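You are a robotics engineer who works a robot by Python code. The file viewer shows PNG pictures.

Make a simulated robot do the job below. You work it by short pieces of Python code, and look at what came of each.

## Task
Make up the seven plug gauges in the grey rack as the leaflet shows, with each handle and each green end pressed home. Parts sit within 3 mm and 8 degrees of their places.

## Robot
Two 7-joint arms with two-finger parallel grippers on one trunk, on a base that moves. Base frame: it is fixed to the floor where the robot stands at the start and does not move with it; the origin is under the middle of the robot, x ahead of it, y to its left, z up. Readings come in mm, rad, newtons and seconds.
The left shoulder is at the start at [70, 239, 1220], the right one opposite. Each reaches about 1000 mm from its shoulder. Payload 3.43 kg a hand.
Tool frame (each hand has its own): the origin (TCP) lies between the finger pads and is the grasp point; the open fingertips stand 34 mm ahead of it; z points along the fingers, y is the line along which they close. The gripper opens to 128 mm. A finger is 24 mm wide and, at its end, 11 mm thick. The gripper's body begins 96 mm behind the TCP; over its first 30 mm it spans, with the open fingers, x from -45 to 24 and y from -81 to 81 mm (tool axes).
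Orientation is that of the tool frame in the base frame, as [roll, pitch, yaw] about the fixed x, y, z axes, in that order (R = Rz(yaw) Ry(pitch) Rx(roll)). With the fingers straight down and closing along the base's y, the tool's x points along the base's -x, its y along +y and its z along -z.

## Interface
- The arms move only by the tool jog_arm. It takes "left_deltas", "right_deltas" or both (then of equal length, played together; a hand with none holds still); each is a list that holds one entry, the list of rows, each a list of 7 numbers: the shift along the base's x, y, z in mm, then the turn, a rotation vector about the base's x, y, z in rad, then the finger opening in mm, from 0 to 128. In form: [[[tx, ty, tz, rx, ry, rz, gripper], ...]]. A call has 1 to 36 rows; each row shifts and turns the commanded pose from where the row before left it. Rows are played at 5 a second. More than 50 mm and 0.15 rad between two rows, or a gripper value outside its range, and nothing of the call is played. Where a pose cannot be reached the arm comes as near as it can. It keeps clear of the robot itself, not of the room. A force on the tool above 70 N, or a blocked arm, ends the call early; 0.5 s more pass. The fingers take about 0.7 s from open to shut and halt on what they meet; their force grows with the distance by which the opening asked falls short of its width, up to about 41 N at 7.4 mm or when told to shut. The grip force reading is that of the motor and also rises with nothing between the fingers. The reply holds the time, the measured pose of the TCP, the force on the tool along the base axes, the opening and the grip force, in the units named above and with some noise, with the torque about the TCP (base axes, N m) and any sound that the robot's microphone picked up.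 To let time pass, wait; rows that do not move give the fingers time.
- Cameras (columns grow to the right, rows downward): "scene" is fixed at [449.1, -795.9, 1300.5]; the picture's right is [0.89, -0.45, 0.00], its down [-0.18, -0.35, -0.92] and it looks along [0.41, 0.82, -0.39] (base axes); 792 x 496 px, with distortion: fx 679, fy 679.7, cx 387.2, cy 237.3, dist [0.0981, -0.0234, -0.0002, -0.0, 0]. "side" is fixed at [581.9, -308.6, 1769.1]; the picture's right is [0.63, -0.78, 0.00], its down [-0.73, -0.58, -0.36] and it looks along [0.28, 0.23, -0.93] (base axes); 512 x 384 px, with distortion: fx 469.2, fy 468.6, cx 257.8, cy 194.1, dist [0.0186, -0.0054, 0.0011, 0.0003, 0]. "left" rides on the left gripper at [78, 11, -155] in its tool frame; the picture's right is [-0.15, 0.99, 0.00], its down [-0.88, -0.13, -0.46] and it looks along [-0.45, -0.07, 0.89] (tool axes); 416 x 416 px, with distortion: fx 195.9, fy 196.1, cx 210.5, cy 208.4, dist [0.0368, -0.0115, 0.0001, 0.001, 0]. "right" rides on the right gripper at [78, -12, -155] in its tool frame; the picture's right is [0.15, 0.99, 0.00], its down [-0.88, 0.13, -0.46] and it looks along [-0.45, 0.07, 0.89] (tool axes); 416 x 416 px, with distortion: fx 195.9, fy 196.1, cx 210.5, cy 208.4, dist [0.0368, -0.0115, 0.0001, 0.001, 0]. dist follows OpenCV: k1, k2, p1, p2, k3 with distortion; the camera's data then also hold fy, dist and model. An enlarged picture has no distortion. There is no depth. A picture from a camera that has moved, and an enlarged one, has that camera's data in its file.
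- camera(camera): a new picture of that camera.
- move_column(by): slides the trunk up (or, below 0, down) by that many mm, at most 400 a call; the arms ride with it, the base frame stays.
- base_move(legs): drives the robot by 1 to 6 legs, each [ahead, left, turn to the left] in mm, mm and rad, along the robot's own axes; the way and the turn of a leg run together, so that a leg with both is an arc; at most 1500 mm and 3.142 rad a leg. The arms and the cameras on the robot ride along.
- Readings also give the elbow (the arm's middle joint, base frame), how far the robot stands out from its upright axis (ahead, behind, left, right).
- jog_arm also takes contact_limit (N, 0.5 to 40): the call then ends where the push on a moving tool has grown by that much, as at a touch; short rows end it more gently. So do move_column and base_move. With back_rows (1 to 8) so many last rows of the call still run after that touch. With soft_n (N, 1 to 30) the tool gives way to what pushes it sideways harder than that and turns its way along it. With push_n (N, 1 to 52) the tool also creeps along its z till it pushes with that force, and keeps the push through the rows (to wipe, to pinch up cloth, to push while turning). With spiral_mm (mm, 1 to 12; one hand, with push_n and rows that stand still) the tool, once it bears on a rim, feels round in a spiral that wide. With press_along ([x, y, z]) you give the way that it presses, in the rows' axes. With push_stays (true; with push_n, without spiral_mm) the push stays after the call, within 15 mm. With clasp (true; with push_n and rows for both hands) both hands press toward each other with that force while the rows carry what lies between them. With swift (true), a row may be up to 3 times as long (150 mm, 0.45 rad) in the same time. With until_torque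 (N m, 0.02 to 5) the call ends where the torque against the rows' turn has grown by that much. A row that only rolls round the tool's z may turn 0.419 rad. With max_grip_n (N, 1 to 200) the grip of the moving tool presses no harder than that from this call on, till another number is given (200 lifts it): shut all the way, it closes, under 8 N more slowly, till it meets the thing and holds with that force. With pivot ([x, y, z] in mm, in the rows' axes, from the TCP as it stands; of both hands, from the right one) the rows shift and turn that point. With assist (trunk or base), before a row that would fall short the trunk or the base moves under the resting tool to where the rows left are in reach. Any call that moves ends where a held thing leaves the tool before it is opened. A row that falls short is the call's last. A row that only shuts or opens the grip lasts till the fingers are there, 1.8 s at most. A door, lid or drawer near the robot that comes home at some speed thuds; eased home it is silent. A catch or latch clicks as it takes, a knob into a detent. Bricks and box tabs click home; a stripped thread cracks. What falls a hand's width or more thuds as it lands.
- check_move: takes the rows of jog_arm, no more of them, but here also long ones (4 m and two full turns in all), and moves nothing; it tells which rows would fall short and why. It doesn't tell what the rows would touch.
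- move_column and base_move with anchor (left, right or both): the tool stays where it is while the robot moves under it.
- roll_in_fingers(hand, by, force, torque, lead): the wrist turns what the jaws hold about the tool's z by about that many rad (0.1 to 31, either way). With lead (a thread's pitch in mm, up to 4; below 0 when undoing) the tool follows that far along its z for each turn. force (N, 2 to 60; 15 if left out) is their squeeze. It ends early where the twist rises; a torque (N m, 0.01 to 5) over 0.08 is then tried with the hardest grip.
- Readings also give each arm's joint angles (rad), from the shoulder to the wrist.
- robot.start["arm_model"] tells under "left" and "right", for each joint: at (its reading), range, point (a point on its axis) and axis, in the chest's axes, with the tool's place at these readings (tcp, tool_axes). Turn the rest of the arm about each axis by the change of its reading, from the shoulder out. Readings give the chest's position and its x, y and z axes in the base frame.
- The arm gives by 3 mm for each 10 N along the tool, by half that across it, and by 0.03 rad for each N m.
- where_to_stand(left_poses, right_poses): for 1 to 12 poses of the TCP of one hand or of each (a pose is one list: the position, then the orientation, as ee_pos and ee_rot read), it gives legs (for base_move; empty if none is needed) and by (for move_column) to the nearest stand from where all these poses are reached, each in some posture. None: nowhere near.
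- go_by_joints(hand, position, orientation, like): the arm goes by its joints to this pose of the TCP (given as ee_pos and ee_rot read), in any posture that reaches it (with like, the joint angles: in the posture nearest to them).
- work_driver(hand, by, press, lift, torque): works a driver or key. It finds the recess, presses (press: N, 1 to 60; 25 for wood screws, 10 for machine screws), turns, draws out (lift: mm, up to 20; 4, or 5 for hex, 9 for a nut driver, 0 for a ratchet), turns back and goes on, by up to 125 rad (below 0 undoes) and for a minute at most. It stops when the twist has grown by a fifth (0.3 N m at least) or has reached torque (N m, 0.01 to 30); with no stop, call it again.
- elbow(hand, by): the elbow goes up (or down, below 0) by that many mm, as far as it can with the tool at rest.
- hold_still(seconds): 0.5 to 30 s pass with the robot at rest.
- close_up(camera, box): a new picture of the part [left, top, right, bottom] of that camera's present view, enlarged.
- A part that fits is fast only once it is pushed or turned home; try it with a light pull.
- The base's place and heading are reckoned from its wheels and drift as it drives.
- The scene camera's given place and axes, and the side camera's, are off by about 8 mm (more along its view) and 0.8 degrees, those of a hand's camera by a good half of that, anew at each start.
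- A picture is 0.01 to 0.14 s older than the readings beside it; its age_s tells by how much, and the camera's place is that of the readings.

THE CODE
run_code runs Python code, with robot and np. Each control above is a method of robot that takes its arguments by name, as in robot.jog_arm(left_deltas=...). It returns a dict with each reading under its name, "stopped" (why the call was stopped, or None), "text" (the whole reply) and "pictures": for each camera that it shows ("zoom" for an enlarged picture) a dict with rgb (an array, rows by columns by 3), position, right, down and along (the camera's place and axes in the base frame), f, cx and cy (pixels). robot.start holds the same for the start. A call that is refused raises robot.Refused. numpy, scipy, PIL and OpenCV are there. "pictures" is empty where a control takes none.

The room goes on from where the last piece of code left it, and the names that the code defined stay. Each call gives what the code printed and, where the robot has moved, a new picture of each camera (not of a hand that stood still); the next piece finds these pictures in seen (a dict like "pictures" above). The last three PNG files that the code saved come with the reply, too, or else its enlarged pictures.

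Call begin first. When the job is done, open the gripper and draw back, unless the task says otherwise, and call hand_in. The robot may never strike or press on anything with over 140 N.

Request:
begin()

```text
The code runs in /workdir/runs/start0.
time: 0.0
left_ee_pos: [560.9, 169.5, 1043.9]
left_ee_rot: [-3.141, -0.001, -3.141]
left_contact_force: [-0.2, 0.3, -0.1]
left_moment: [0.03, 0.01, -0.02]
left_opening: 127.9
left_grip_force: 0.2
left_joint angles: [1.457, 0.637, -1.234, 1.932, -1.566, 1.854, -1.862]
left_elbow: [428.9, 467.2, 1189.2]
right_ee_pos: [468.6, -229.3, 1042.0]
right_ee_rot: [3.141, 0.0, -3.142]
right_contact_force: [-0.1, 0.0, 0.1]
right_moment: [0.0, -0.02, -0.01]
right_opening: 128.3
right_grip_force: 0.1
right_joint angles: [1.244, 0.782, -0.955, 2.244, -1.518, 2.011, -1.74]
right_elbow: [383.4, -525.9, 1135.4]
trunk travel left (down, up): [-700.0, 240.0]
robot x, y, heading: [-4.8, -2.5, 0.002]
stands out: [610.0, 299.0, 547.0, 606.0]
chest position: [3.4, -0.5, 1220.7]
chest axes: [[1.0, 0.0, -0.0041], [0.0, 1.0, 0.0003], [0.0041, -0.0003, 1.0]]
at 0 s; pictures: scene, right, left, side
```

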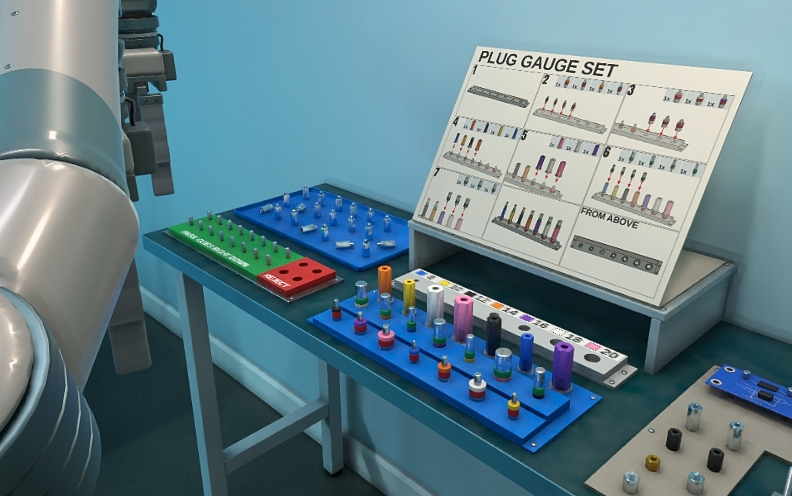

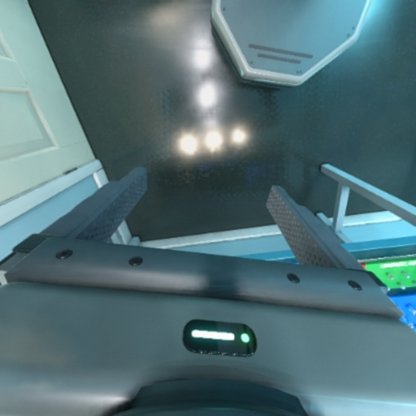

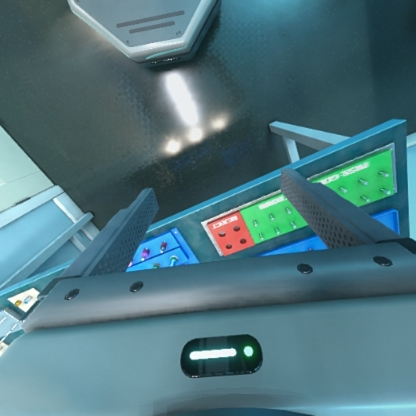

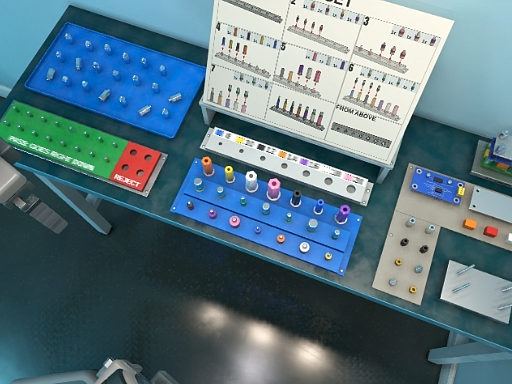

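```python
from PIL import Image
import json
def save(p,name,scale=1):
    im=Image.fromarray(p['rgb'] if isinstance(p,dict) else p)
    if scale!=1: im=im.resize((int(im.width*scale),int(im.height*scale)),Image.LANCZOS)
    im.save(name)
def zoom(cam,box,name=None):
    r=robot.close_up(camera=cam,box=box)
    p=r['pictures']['zoom']
    if name: save(p,name)
    return p
p=zoom('scene',[410,35,760,315],'a.png')
print({k:(v if k!='rgb' else v.shape) for k,v in p.items()})
p=zoom('scene',[300,250,650,460],'b.png')
p=zoom('side',[160,110,390,290],'c.png')
print(robot.start.keys())
print(robot.start['arm_model'])
```

```text
{'position': array([ 449.1, -795.9, 1300.5]), 'right': array([ 0.8932, -0.4496,  0.    ]), 'down': array([-0.1762, -0.3501, -0.92  ]), 'along': array([ 0.4136,  0.8217, -0.392 ]), 'f': 1217.4, 'cx': 59.3, 'cy': 359.1, 'age_s': 0.088, 'rgb': (498, 792, 3)}
dict_keys(['stopped', 'text', 'time', 'left_ee_pos', 'left_ee_rot', 'left_contact_force', 'left_moment', 'left_opening', 'left_grip_force', 'left_joint angles', 'left_elbow', 'right_ee_pos', 'right_ee_rot', 'right_contact_force', 'right_moment', 'right_opening', 'right_grip_force', 'right_joint angles', 'right_elbow', 'trunk travel left (down, up)', 'robot x, y, heading', 'stands out', 'chest position', 'chest axes', 'pictures', 'arm_model'])
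{'left': {'at': [1.45665, 0.63774, -1.2336, 1.93121, -1.56573, 1.85371, -1.86314], 'range': [[-1.15192, 2.96706], [-0.40143, 2.56563], [-2.56563, 2.56563], [0.03491, 2.51327], [-2.86234, 2.86234], [-2.00713, 2.00713], [-3.00197, 3.00197]], 'point': [[65.0, 163.6, 0.6], [65.0, 239.7, 0.6], [167.6, 316.3, -10.8], [426.5, 470.1, -28.5], [487.4, 380.5, 2.1], [550.3, 170.0, 66.5], [550.7, 170.0, 11.5]], 'axis': [[0.0, -1.0, 0.0003], [0.1098, 0.0003, 0.994], [-0.7986, -0.5954, 0.0883], [0.0922, -0.2661, -0.9595], [-0.2749, 0.9194, -0.2813], [0.9575, 0.2884, 0.0069], [-0.0072, 0.0002, 1.0]], 'slides': [False, False, False, False, False, False, False], 'tcp': [552.0, 170.0, -169.5], 'tool_axes': [[-1.0, -0.0002, -0.0072], [-0.0002, 1.0, -0.0002], [0.0072, -0.0002, -1.0]]}, 'right': {'at': [1.24512, 0.78226, -0.95417, 2.24484, -1.51913, 2.01044, -1.73974], 'range': [[-1.15192, 2.96706], [-0.40143, 2.56563], [-2.56563, 2.56563], [0.03491, 2.51327], [-2.86234, 2.86234], [-2.00713, 2.00713], [-3.00197, 3.00197]], 'point': [[65.0, -163.0, 0.7], [65.0, -239.1, 0.7], [151.5, -329.7, -28.1], [377.1, -522.2, -83.3], [425.1, -432.3, -35.6], [459.2, -228.1, 62.0], [459.6, -228.1, 7.0]], 'axis': [[0.0, -1.0, 0.0003], [-0.316, -0.0002, -0.9488], [0.673, -0.7049, -0.224], [-0.1289, -0.41, 0.903], [0.149, 0.8922, 0.4263], [-0.9858, 0.168, -0.0072], [0.0072, -0.0004, -1.0]], 'slides': [False, False, False, False, False, False, False], 'tcp': [460.9, -228.2, -174.0], 'tool_axes': [[-1.0, -0.0001, -0.0072], [-0.0001, 1.0, -0.0004], [0.0072, -0.0004, -1.0]]}}
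at 0 s; pictures: a.png, b.png, c.png
```

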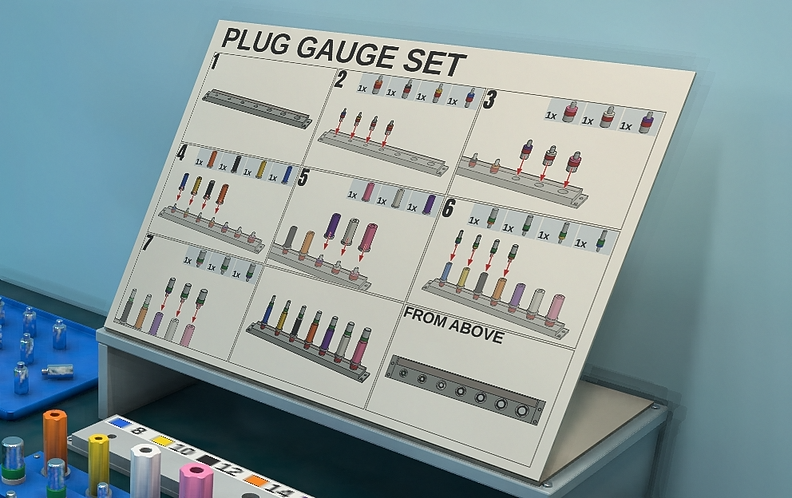

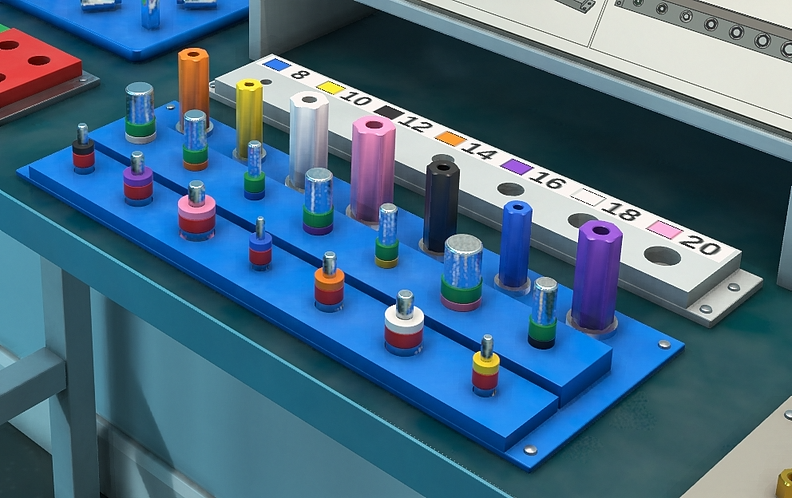

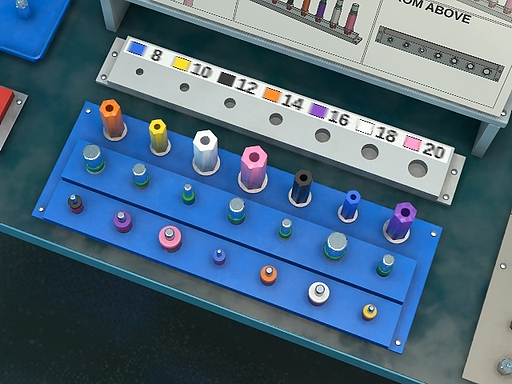

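```python
zoom('scene',[455,55,635,150],'a.png')
zoom('scene',[600,75,745,170],'b.png')
p=zoom('scene',[430,110,570,200],'c.png')
```

```text
at 0 s; pictures: a.png, b.png, c.png
```

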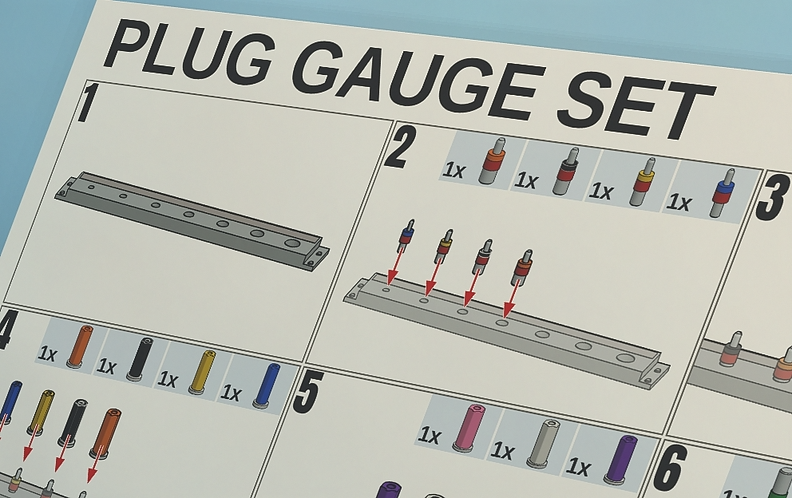

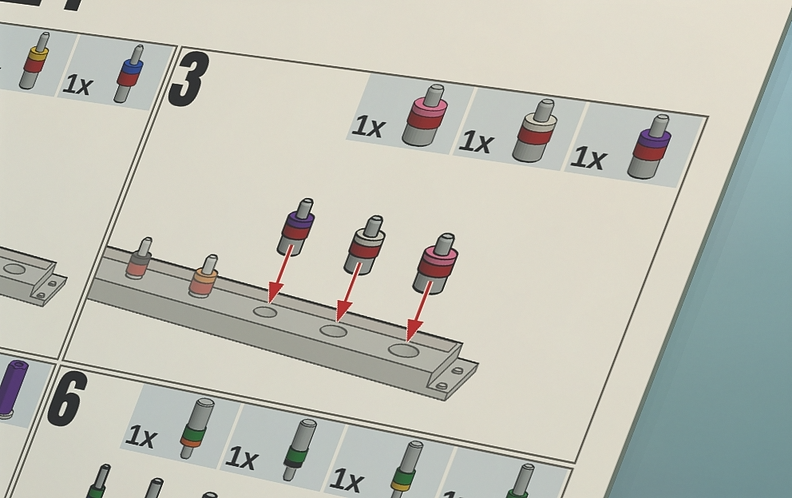

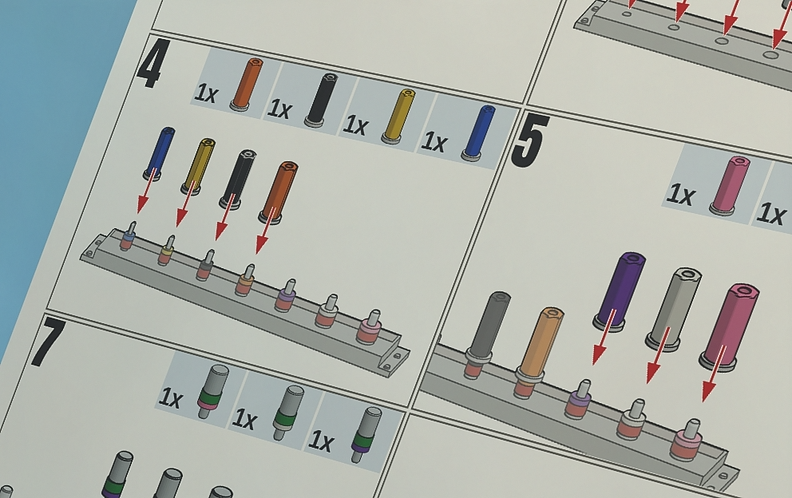

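```python
zoom('scene',[580,135,720,235],'a.png')
zoom('scene',[410,160,540,242],'b.png')
p=zoom('scene',[480,185,680,290],'c.png')
```

```text
at 0 s; pictures: a.png, b.png, c.png
```

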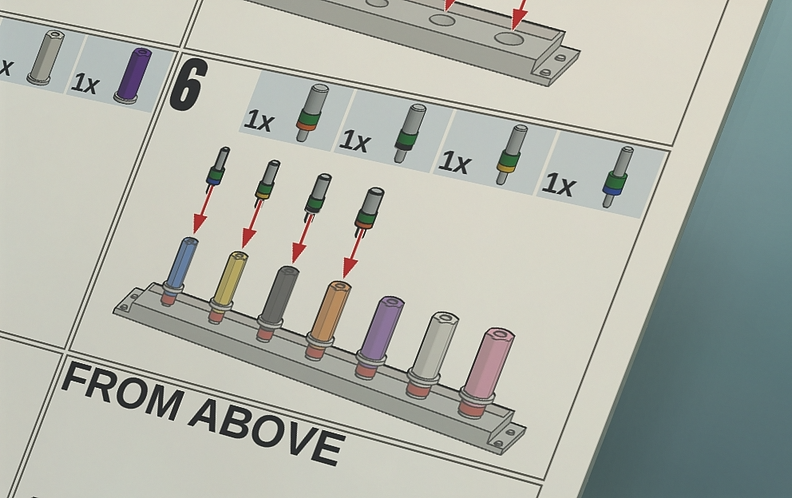

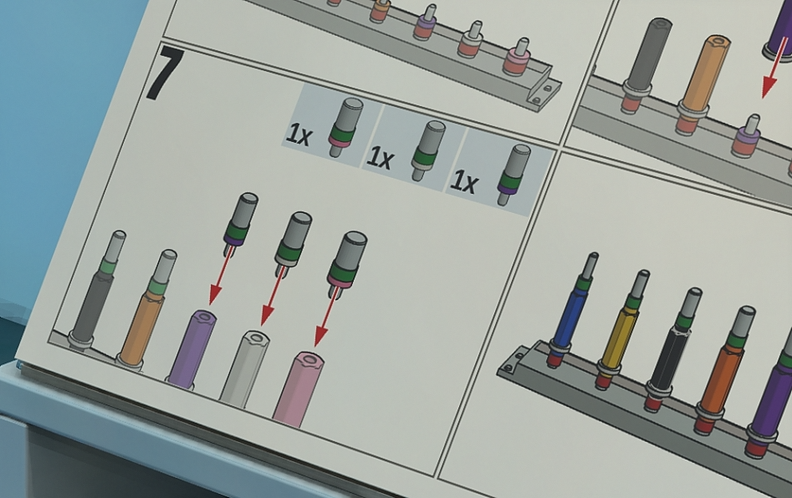

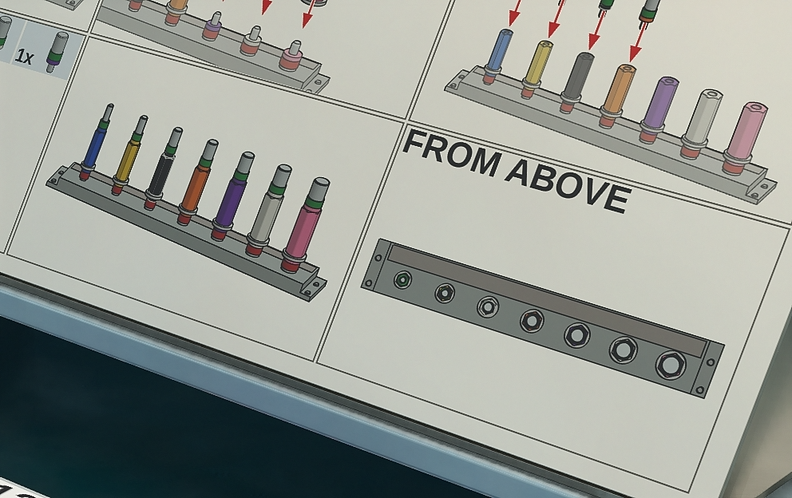

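```python
zoom('scene',[565,230,670,290],'a.png')
zoom('side',[325,115,400,160],'b.png')
p=zoom('side',[235,85,335,140],'c.png')
```

```text
at 0 s; pictures: a.png, b.png, c.png
```

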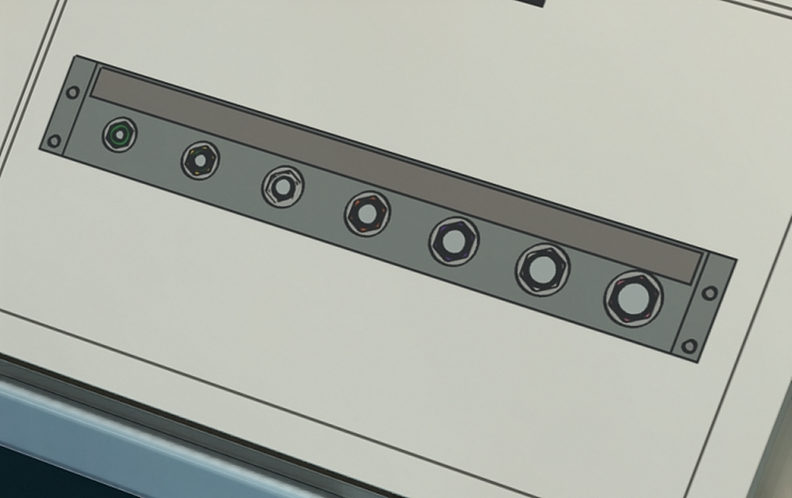

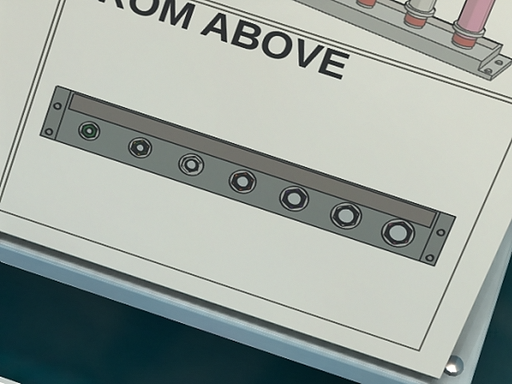

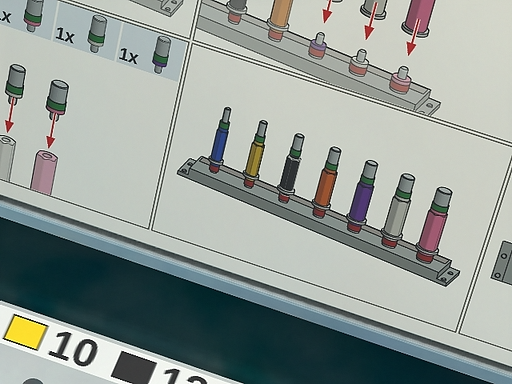

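```python
zoom('scene',[315,255,450,370],'a.png')
zoom('scene',[410,280,545,400],'b.png')
p=zoom('scene',[460,320,640,435],'c.png')
```

```text
at 0 s; pictures: a.png, b.png, c.png
```

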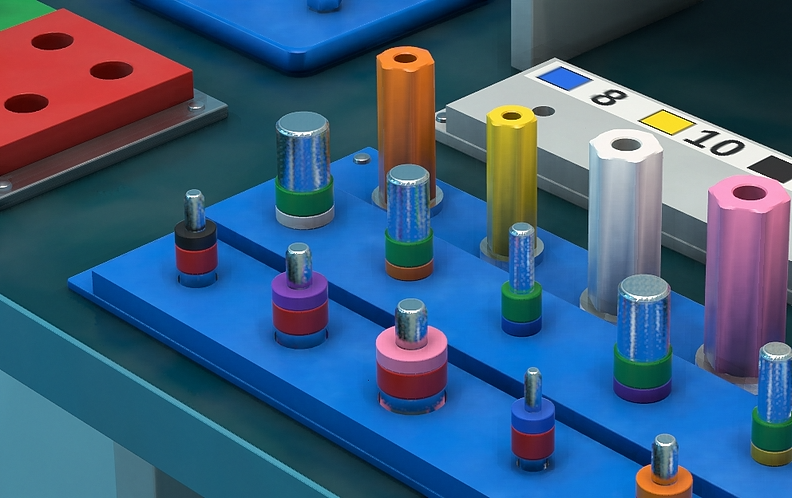

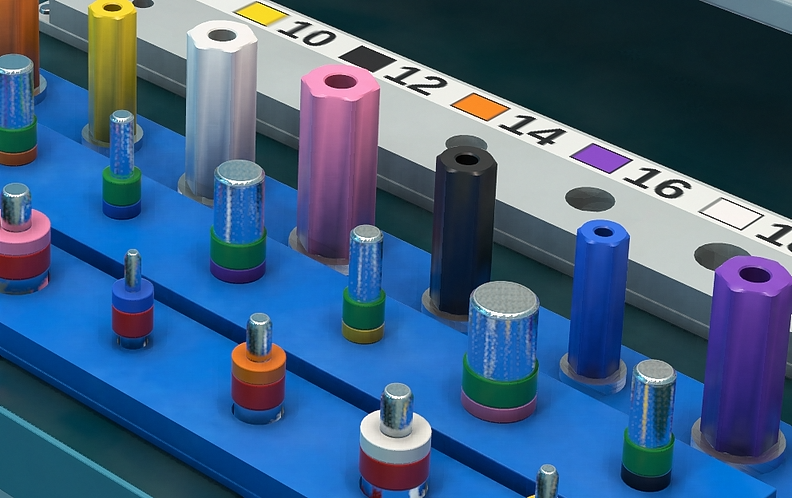

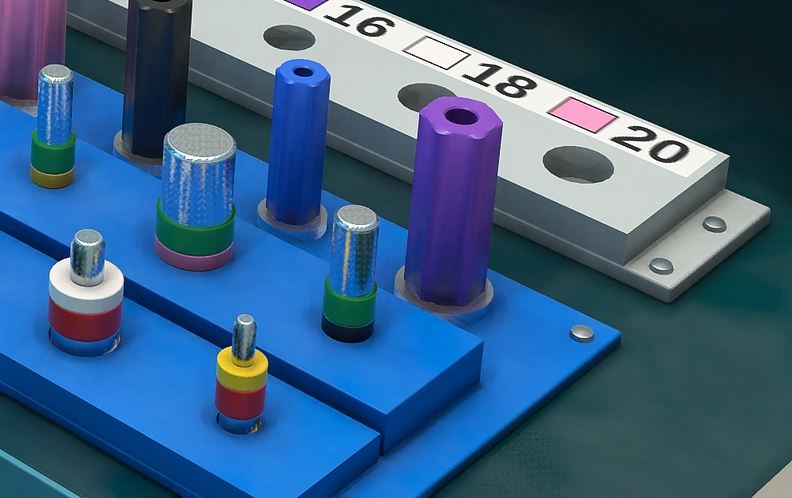

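```python
import cv2
np.set_printoptions(precision=2,suppress=True,linewidth=160)
def ray(p,u,v):
    d=p['along']+p['right']*(u-p['cx'])/p['f']+p['down']*(v-p['cy'])/p['f']
    return np.array(p['position'],float),d/np.linalg.norm(d)
def tri(rays):
    A=np.zeros((3,3));b=np.zeros(3)
    for o,d in rays:
        M=np.eye(3)-np.outer(d,d);A+=M;b+=M@o
    x=np.linalg.solve(A,b)
    return x,[float(np.linalg.norm(np.cross(x-o,d))) for o,d in rays]
S0=zoom('scene',[300,250,650,460])
T0=zoom('side',[160,110,390,290])
pts={'h8':((266,82),(139,72)),'h14':((510,189),(275,119)),'h20':((662,256),(417,169)),
'Horange':((193,52),(112,108)),'Hpurple':((599,230),(405,213)),'Hpink':((374,124),(255,157)),
'Gwhite':((139,88),(92,151)),'Gblack':((545,283),(387,260)),'Gpink':((462,243),(336,241)),
'Rblack':((82,126),(74,197)),'Ryellow':((488,338),(370,309)),'Rpink':((196,185),(170,231)),
'screwTR':((664,344),(433,234)),'screwBR':((530,450),(398,342)),'screwTL':((170,106),(90,111)),
'rackscrew1':((733,286),(455,171)),'rackscrew2':((706,309),(447,199))}
for k,(a,b) in pts.items():
    print(k,*tri([ray(S0,*a),ray(T0,*b)]))
print({k:{kk:vv for kk,vv in v.items() if kk!='rgb'} for k,v in robot.start['pictures'].items()})
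```

```text
h8 [927.06  69.33 801.68] [9.7352110217156, 9.735211021715353]
h14 [1003.93  -83.15  771.88] [29.238051797948643, 29.23805179794845]
h20 [1021.17 -231.44  803.12] [9.516619153894753, 9.51661915389473]
Horange [859.9   45.96 850.22] [7.551361208736684, 7.551361208736652]
Hpurple [ 953.16 -252.01  851.57] [8.299130454864304, 8.2991304548641]
Hpink [ 907.09 -102.06  855.09] [8.132874596135764, 8.132874596135851]
Gwhite [814.62  34.71 838.83] [7.730821062024813, 7.730821062025081]
Gblack [ 907.58 -265.29  839.9 ] [8.567091334973595, 8.567091334973721]
Gpink [ 891.82 -214.96  840.12] [8.123596904001865, 8.123596904002083]
Rblack [767.83  19.29 829.65] [7.4688066179561075, 7.468806617956309]
Ryellow [ 860.79 -280.37  830.63] [8.797617477269691, 8.797617477269847]
Rpink [800.19 -78.6  829.29] [7.123684087451569, 7.123684087451376]
screwTR [ 977.17 -284.22  791.05] [9.232736212576134, 9.23273621257634]
screwBR [ 861.89 -319.62  789.74] [7.826543246206178, 7.826543246206366]
screwTL [860.34  84.81 791.34] [8.210876021811991, 8.21087602181215]
rackscrew1 [1047.75 -262.82  793.65] [8.715008873410007, 8.715008873409612]
rackscrew2 [1016.18 -274.07  794.96] [9.065031133026446, 9.065031133026295]
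{'scene': {'position': array([ 449.1, -795.9, 1300.5]), 'right': array([ 0.89, -0.45,  0.  ]), 'down': array([-0.18, -0.35, -0.92]), 'along': array([ 0.41,  0.82, -0.39]), 'f': 679.0, 'cx': 387.2, 'cy': 237.3, 'fy': 679.7, 'dist': array([ 0.1 , -0.02, -0.  , -0.  ,  0.  ]), 'model': 'radial', 'age_s': 0.088}, 'right': {'position': array([ 393.2, -241.2, 1197.2]), 'right': array([-0.14,  0.99, -0.  ]), 'down': array([0.88, 0.13, 0.45]), 'along': array([ 0.45,  0.06, -0.89]), 'f': 195.9, 'cx': 210.5, 'cy': 208.4, 'fy': 196.1, 'dist': array([ 0.04, -0.01,  0.  ,  0.  ,  0.  ]), 'model': 'radial', 'age_s': 0.045}, 'left': {'position': array([ 482.6,  179.5, 1199.4]), 'right': array([0.15, 0.99, 0.  ]), 'down': array([ 0.88, -0.13,  0.46]), 'along': array([ 0.45, -0.07, -0.89]), 'f': 195.9, 'cx': 210.5, 'cy': 208.4, 'fy': 196.1, 'dist': array([ 0.04, -0.01,  0.  ,  0.  ,  0.  ]), 'model': 'radial', 'age_s': 0.041}, 'side': {'position': array([ 581.9, -308.6, 1769.1]), 'right': array([ 0.63, -0.78,  0.  ]), 'down': array([-0.73, -0.58, -0.36]), 'along': array([ 0.28,  0.23, -0.93]), 'f': 469.2, 'cx': 257.8, 'cy': 194.1, 'fy': 468.6, 'dist': array([ 0.02, -0.01,  0.  ,  0.  ,  0.  ]), 'model': 'radial', 'age_s': 0.045}}
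at 0 s; pictures: 017_zoom.png, 018_zoom.png
```

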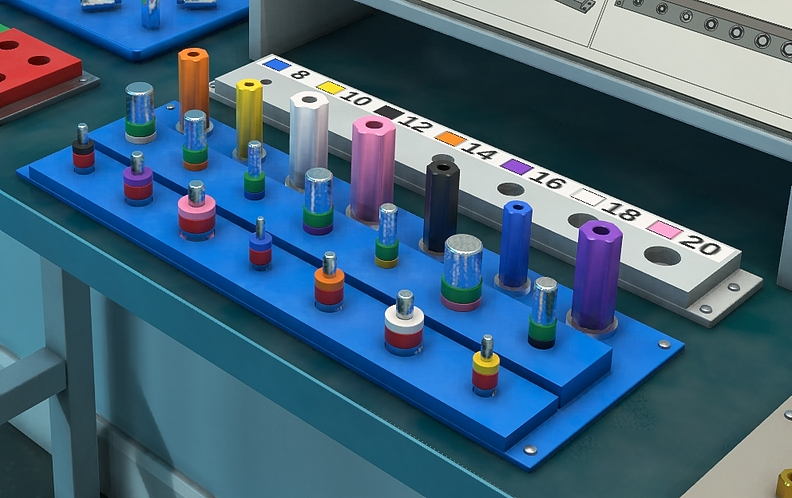

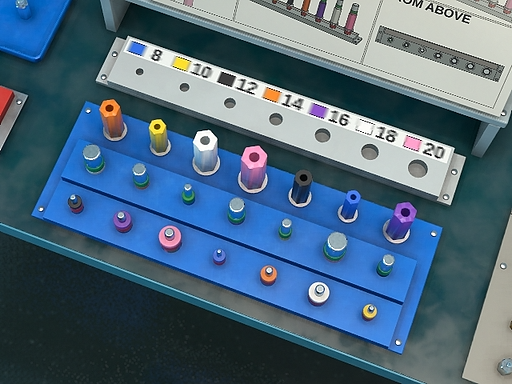

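```python
from scipy.spatial.transform import Rotation as Rot
def rayd(p,u,v):
    if 'dist' in p and p.get('dist') is not None:
        K=np.array([[p['f'],0,p['cx']],[0,p['fy'],p['cy']],[0,0,1.]])
        x,y=cv2.undistortPoints(np.array([[[u,v]]],float),K,np.array(p['dist'],float))[0,0]
    else:
        x,y=(u-p['cx'])/p['f'],(v-p['cy'])/p['f']
    d=p['along']+p['right']*x+p['down']*y
    return np.array(p['position'],float),d/np.linalg.norm(d)
SC=robot.start['pictures']['scene'];SI=robot.start['pictures']['side']
th=np.arctan2(94.1,300.8); n_=np.array([np.cos(th),np.sin(th),0]); l_=np.array([-np.sin(th),np.cos(th),0])
print(th)
def nl(p): return np.array([p@n_,p@l_,p[2]])
for k,(a,b) in {'leafBR':((659,306),(388,164)),'leafBL':((413,219),(203,99)),'leafTR':((752,72),(453,22)),'redcorner':((336,271),(160,154))}.items():
    x,e=tri([rayd(SC,*a),rayd(SI,*b)]);print(k,x,nl(x),e)
def onz(r,z):
    o,d=r;return o+d*(z-o[2])/d[2]
for uv in [(143,235),(400,390),(570,493)]:
    x=onz(rayd(SC,*uv),785);print('edge',x,nl(x))
for k,(a,b) in pts.items():
    print(k,nl(tri([ray(S0,*a),ray(T0,*b)])[0]))
P=[[927,69,860,np.pi,0,np.pi+th],[1021,-231,860,np.pi,0,np.pi+th],[768,19,850,np.pi,0,np.pi+th],[861,-280,850,np.pi,0,np.pi+th],[1021,-231,1000,np.pi,0,np.pi+th],[927,69,1000,np.pi,0,np.pi+th]]
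print(robot.where_to_stand(left_poses=P))
print(robot.where_to_stand(right_poses=P))
```

```text
0.30318770939310147
leafBR [1081.99 -267.62  882.54] [ 952.73 -578.46  882.54] [10.674912525188963, 10.674912525189095]
leafBL [960.21 141.21 878.07] [ 958.57 -151.92  878.07] [8.452508595658456, 8.452508595658264]
leafTR [1220.6  -223.53 1147.87] [1098.2  -577.76 1147.87] [10.594388914250672, 10.594388914250587]
redcorner [821.65 158.34 803.78] [831.44 -94.2  803.78] [10.912488584673804, 10.912488584673739]
edge [577.35 506.46 785.  ] [702.23 310.99 785.  ]
edge [ 786.29 -162.01  785.  ] [ 702.05 -389.37  785.  ]
edge [ 860.93 -391.71  785.  ] [ 704.71 -630.89  785.  ]
h8 [ 905.48 -210.62  801.68]
h14 [ 933.32 -379.09  771.88]
h20 [ 905.5  -525.76  803.12]
Horange [ 834.4  -212.87  850.22]
Hpurple [ 834.45 -525.09  851.57]
Hpink [ 835.24 -368.23  855.09]
Gwhite [ 787.83 -210.09  838.83]
Gblack [ 786.98 -524.16  839.9 ]
Gpink [ 786.97 -471.42  840.12]
Rblack [ 738.57 -210.84  829.65]
Ryellow [ 737.83 -524.58  830.63]
Rpink [ 740.22 -313.93  829.29]
screwTR [ 847.74 -563.    791.05]
screwBR [ 727.16 -562.37  789.74]
screwTL [ 846.42 -175.93  791.34]
rackscrew1 [ 921.49 -563.65  793.65]
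rackscrew2 [ 888.   -564.96  794.96]
{'stopped': None, 'text': 'legs: [[375.0, -300.0, 0.0]]\nby: 0.0', 'legs': [[375.0, -300.0, 0.0]], 'by': 0.0, 'pictures': {}}
{'stopped': None, 'text': 'legs: [[375.0, 75.0, 0.0]]\nby: 0.0', 'legs': [[375.0, 75.0, 0.0]], 'by': 0.0, 'pictures': {}}
at 0 s; pictures: scene, side
```

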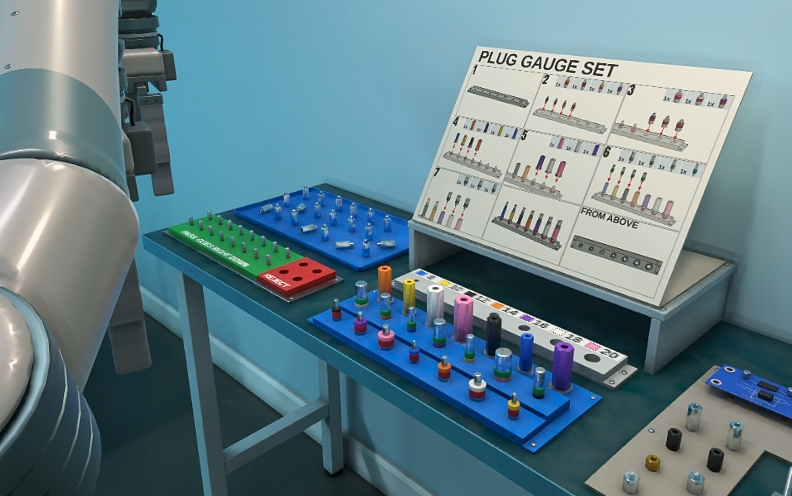

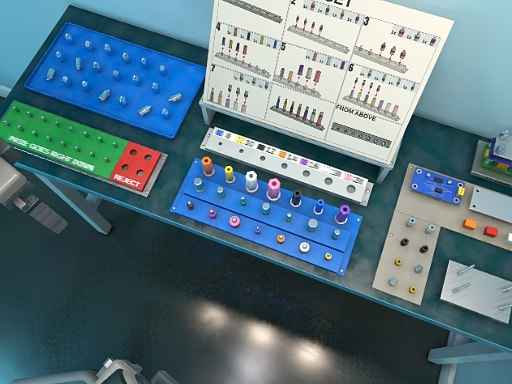

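```python
LAST={'r':robot.start}
def upd(r):
    LAST['r']=r;return r
def pose(hand='left',r=None):
    r=r or LAST['r']
    return np.array(r[hand+'_ee_pos'],float),Rot.from_euler('xyz',r[hand+'_ee_rot']).as_matrix()
def Rdown(yaw): return Rot.from_euler('xyz',[np.pi,0,np.pi+yaw]).as_matrix()
GRIP={'left':128,'right':128}
def mkrows(dp,dr,g,step=40,rstep=0.12,n=None):
    n=n or max(1,int(np.ceil(max(np.linalg.norm(dp)/step,np.linalg.norm(dr)/rstep))))
    return [[*map(float,dp/n),*map(float,dr/n),float(g)] for _ in range(n)]
def jog(rows,hand='left',**kw):
    GRIP[hand]=rows[-1][6]
    return upd(robot.jog_arm(**{hand+'_deltas':[rows]},**kw))
def goto(p,R=None,g=None,hand='left',step=40,hold=0,**kw):
    p0,R0=pose(hand)
    dr=np.zeros(3) if R is None else Rot.from_matrix(R@R0.T).as_rotvec()
    g=GRIP[hand] if g is None else g
    rows=mkrows(np.array(p,float)-p0,dr,g,step)+[[0,0,0,0,0,0,float(g)]]*hold
    r=jog(rows,hand,**kw)
    if r['stopped']: print('STOPPED',r['stopped'])
    return r
p0,R0=pose('right')
rows=mkrows(np.array([260,-330,760])-p0,np.zeros(3),128)
print(robot.check_move(right_deltas=[rows])['text'])
r=goto([260,-330,760],hand='right')
print(r['text'])
```

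```text
right hand would fall short: row 5, 6, 7, 8, 9, 10 (row 5: joint 4 at its end (1 is at the shoulder); short by 12.0 mm and 0.0 rad; the last pose is in reach with the trunk moved by 50.0 mm; with assist the robot looks for a place from which the rows are in reach)
time: 2.4
left_ee_pos: [561.2, 169.3, 1044.1]
left_ee_rot: [-3.141, -0.001, -3.141]
left_contact_force: [0.5, 0.2, -0.7]
left_moment: [-0.01, -0.01, 0.01]
left_opening: 127.9
left_grip_force: 0.1
left_joint angles: [1.459, 0.637, -1.232, 1.927, -1.562, 1.857, -1.866]
left_elbow: [431.6, 469.7, 1187.3]
right_ee_pos: [370.8, -275.0, 911.2]
right_ee_rot: [3.141, 0.0, -3.142]
right_contact_force: [0.0, -0.5, -0.2]
right_moment: [-0.02, 0.0, 0.02]
right_opening: 128.3
right_grip_force: 0.1
right_joint angles: [1.08, 1.072, -1.257, 2.525, -1.805, 1.686, -1.738]
right_elbow: [281.5, -600.7, 1116.1]
right hand out of reach, approached as far as the arm can: row 5 (row 5: joint 4 at its end (1 is at the shoulder); short by 14.0 mm and 0.0 rad)
right joints allow a turn about the tool's z of: [4.712, -1.222]
trunk travel left (down, up): [-700.0, 240.0]
robot x, y, heading: [-4.8, -2.5, 0.002]
stands out: [610.0, 299.0, 547.0, 676.0]
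chest position: [3.2, -1.1, 1217.5]
chest axes: [[1.0, 0.0, -0.0037], [0.0, 1.0, 0.0005], [0.0037, -0.0005, 1.0]]
at 2 s; pictures: scene, right, side
```

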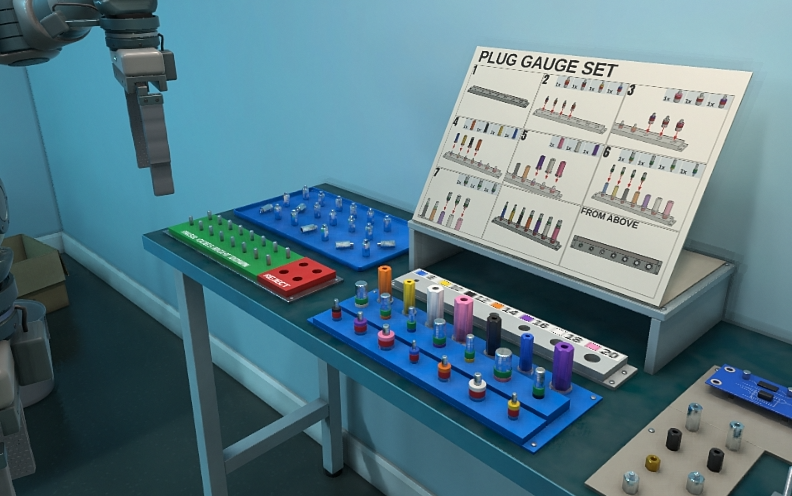

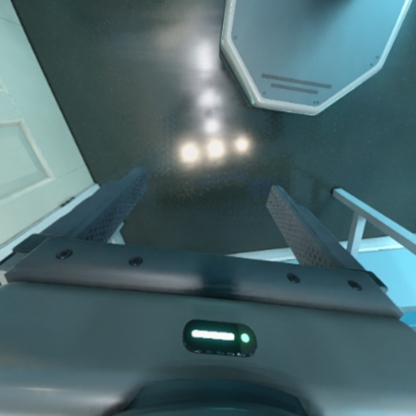

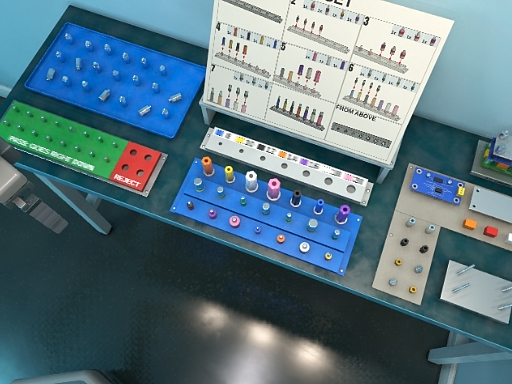

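```python
p0,R0=pose('right')
rows=mkrows(np.array([370,-330,600])-p0,np.zeros(3),128)+mkrows(np.array([-170,-20,-150.]),np.zeros(3),128)
print(robot.check_move(right_deltas=[rows])['text'])
```

```text
every row is in reach
at 2 s; pictures: scene, side
```

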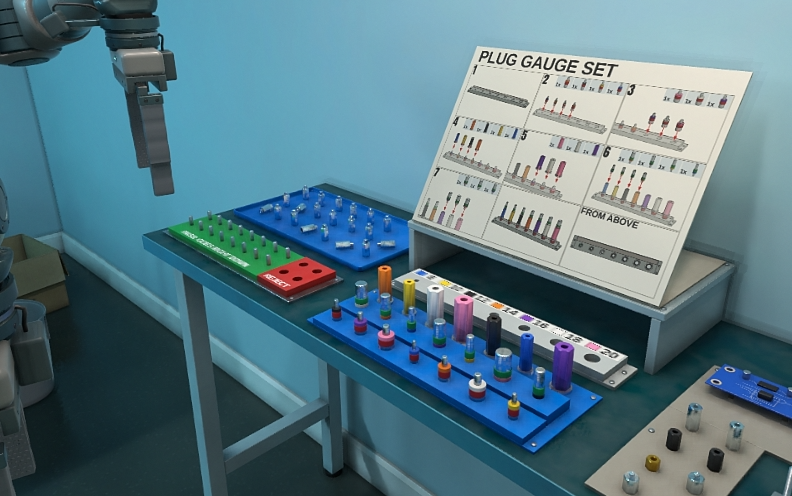

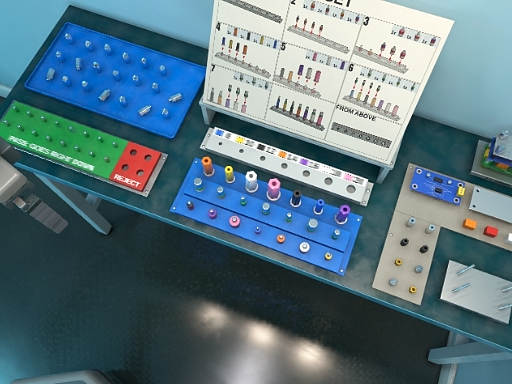

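```python
p0,R0=pose('right')
rows=mkrows(np.array([370,-330,600])-p0,np.zeros(3),128)+mkrows(np.array([-170,-50,-100.]),np.zeros(3),128)
r=jog(rows,'right');print(r['text'])
```

```text
time: 5.7
left_ee_pos: [561.2, 169.2, 1044.0]
left_ee_rot: [3.14, -0.001, -3.141]
left_contact_force: [-0.1, 0.5, 0.9]
left_moment: [0.0, 0.0, -0.02]
left_opening: 127.9
left_grip_force: 0.0
left_joint angles: [1.456, 0.637, -1.234, 1.925, -1.566, 1.854, -1.869]
left_elbow: [433.3, 469.9, 1187.4]
right_ee_pos: [202.8, -380.4, 497.1]
right_ee_rot: [3.14, -0.002, -3.142]
right_contact_force: [-0.7, -0.7, -0.2]
right_moment: [-0.01, 0.0, 0.0]
right_opening: 128.3
right_grip_force: 0.0
right_joint angles: [0.272, 1.051, -1.581, 1.836, -2.773, 0.815, -1.824]
right_elbow: [136.2, -596.1, 985.7]
right joints allow a turn about the tool's z of: [6.283, -1.396]
trunk travel left (down, up): [-700.0, 240.0]
robot x, y, heading: [-4.8, -2.5, 0.002]
stands out: [610.0, 299.0, 546.0, 670.0]
chest position: [4.5, -0.7, 1219.8]
chest axes: [[1.0, 0.0, -0.0029], [0.0, 1.0, 0.0007], [0.0029, -0.0007, 1.0]]
at 6 s; pictures: scene, right, side
```

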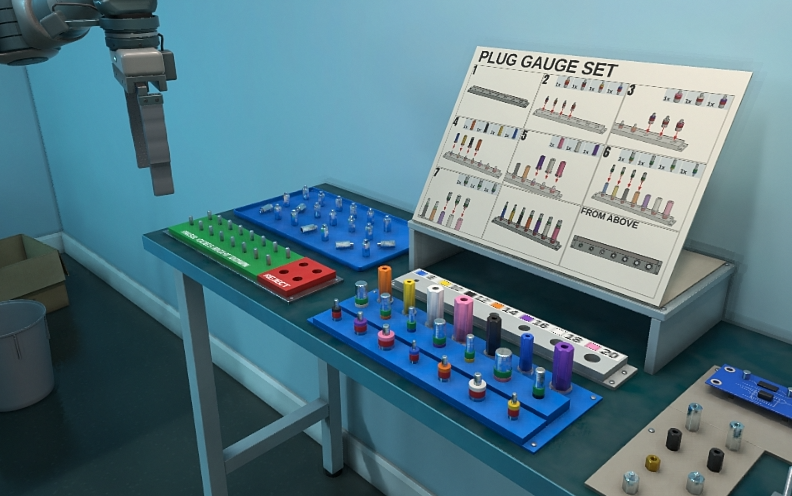

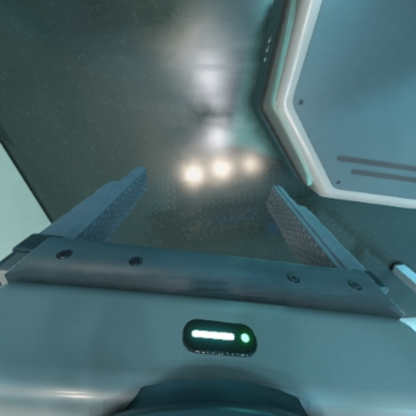

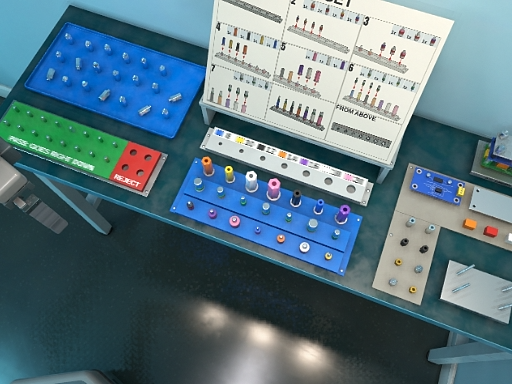

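```python
import time, pickle
r=upd(robot.elbow(hand='right',by=-120));print(r['right_elbow'],r['stopped'],r['stands out'])
SIZE={'scene':(792,496),'side':(512,384),'left':(416,416),'right':(416,416)}
def mosaic(cam,box,mag=6):
    W,H=SIZE[cam];tw,thh=W/mag,H/mag
    nx=max(1,int(np.ceil((box[2]-box[0]-tw)/(tw*0.9)))+1);ny=max(1,int(np.ceil((box[3]-box[1]-thh)/(thh*0.9)))+1)
    xs=np.linspace(box[0],box[2]-tw,nx) if nx>1 else [(box[0]+box[2]-tw)/2]
    ys=np.linspace(box[1],box[3]-thh,ny) if ny>1 else [(box[1]+box[3]-thh)/2]
    tiles=[zoom(cam,[float(x),float(y),float(x+tw),float(y+thh)]) for y in ys for x in xs]
    f=float(np.median([t['f'] for t in tiles]))
    x0=min(-t['cx']/t['f'] for t in tiles);x1=max((t['rgb'].shape[1]-t['cx'])/t['f'] for t in tiles)
    y0=min(-t['cy']/t['f'] for t in tiles);y1=max((t['rgb'].shape[0]-t['cy'])/t['f'] for t in tiles)
    w,h=int((x1-x0)*f),int((y1-y0)*f);cx,cy=-x0*f,-y0*f
    acc=np.zeros((h,w,3),np.float32);wt=np.zeros((h,w),np.float32)
    for t in tiles:
        s=f/t['f'];M=np.array([[s,0,cx-s*t['cx']],[0,s,cy-s*t['cy']]])
        hh,ww=t['rgb'].shape[:2]
        wy=np.minimum(np.arange(hh)+.5,hh-.5-np.arange(hh));wx=np.minimum(np.arange(ww)+.5,ww-.5-np.arange(ww))
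        wm=cv2.warpAffine(np.minimum(wy[:,None],wx[None,:]).astype(np.float32),M,(w,h))
        acc+=cv2.warpAffine(t['rgb'].astype(np.float32),M,(w,h),flags=cv2.INTER_CUBIC,borderMode=cv2.BORDER_REPLICATE)*wm[...,None];wt+=wm
    out={k:np.mean([t[k] for t in tiles],0) for k in('position','right','down','along')}
    out.update(f=f,cx=cx,cy=cy,rgb=np.clip(acc/np.maximum(wt,1e-6)[...,None],0,255).astype(np.uint8),cam=cam)
    return out
t0=time.time()
MS0=mosaic('scene',[300,250,650,460]);MT0=mosaic('side',[160,115,385,285])
print(time.time()-t0,MS0['rgb'].shape,MT0['rgb'].shape,MS0['f'],MT0['f'])
save(MS0,'ms0.png');save(MT0,'mt0.png')
print(repr(MS0['right'].tolist()),repr(MS0['position'].tolist()))
```

```text
[-107.1, -416.4, 869.2] None [610.0, 299.0, 547.0, 487.0]
22.09678888320923 (1258, 2094, 3) (1019, 1348, 3) 4098.0 2811.2
[0.8932, -0.4496000000000001, 0.0] [449.09999999999997, -795.8999999999999, 1300.5]
at 9 s; pictures: scene, side, mt0.png
```

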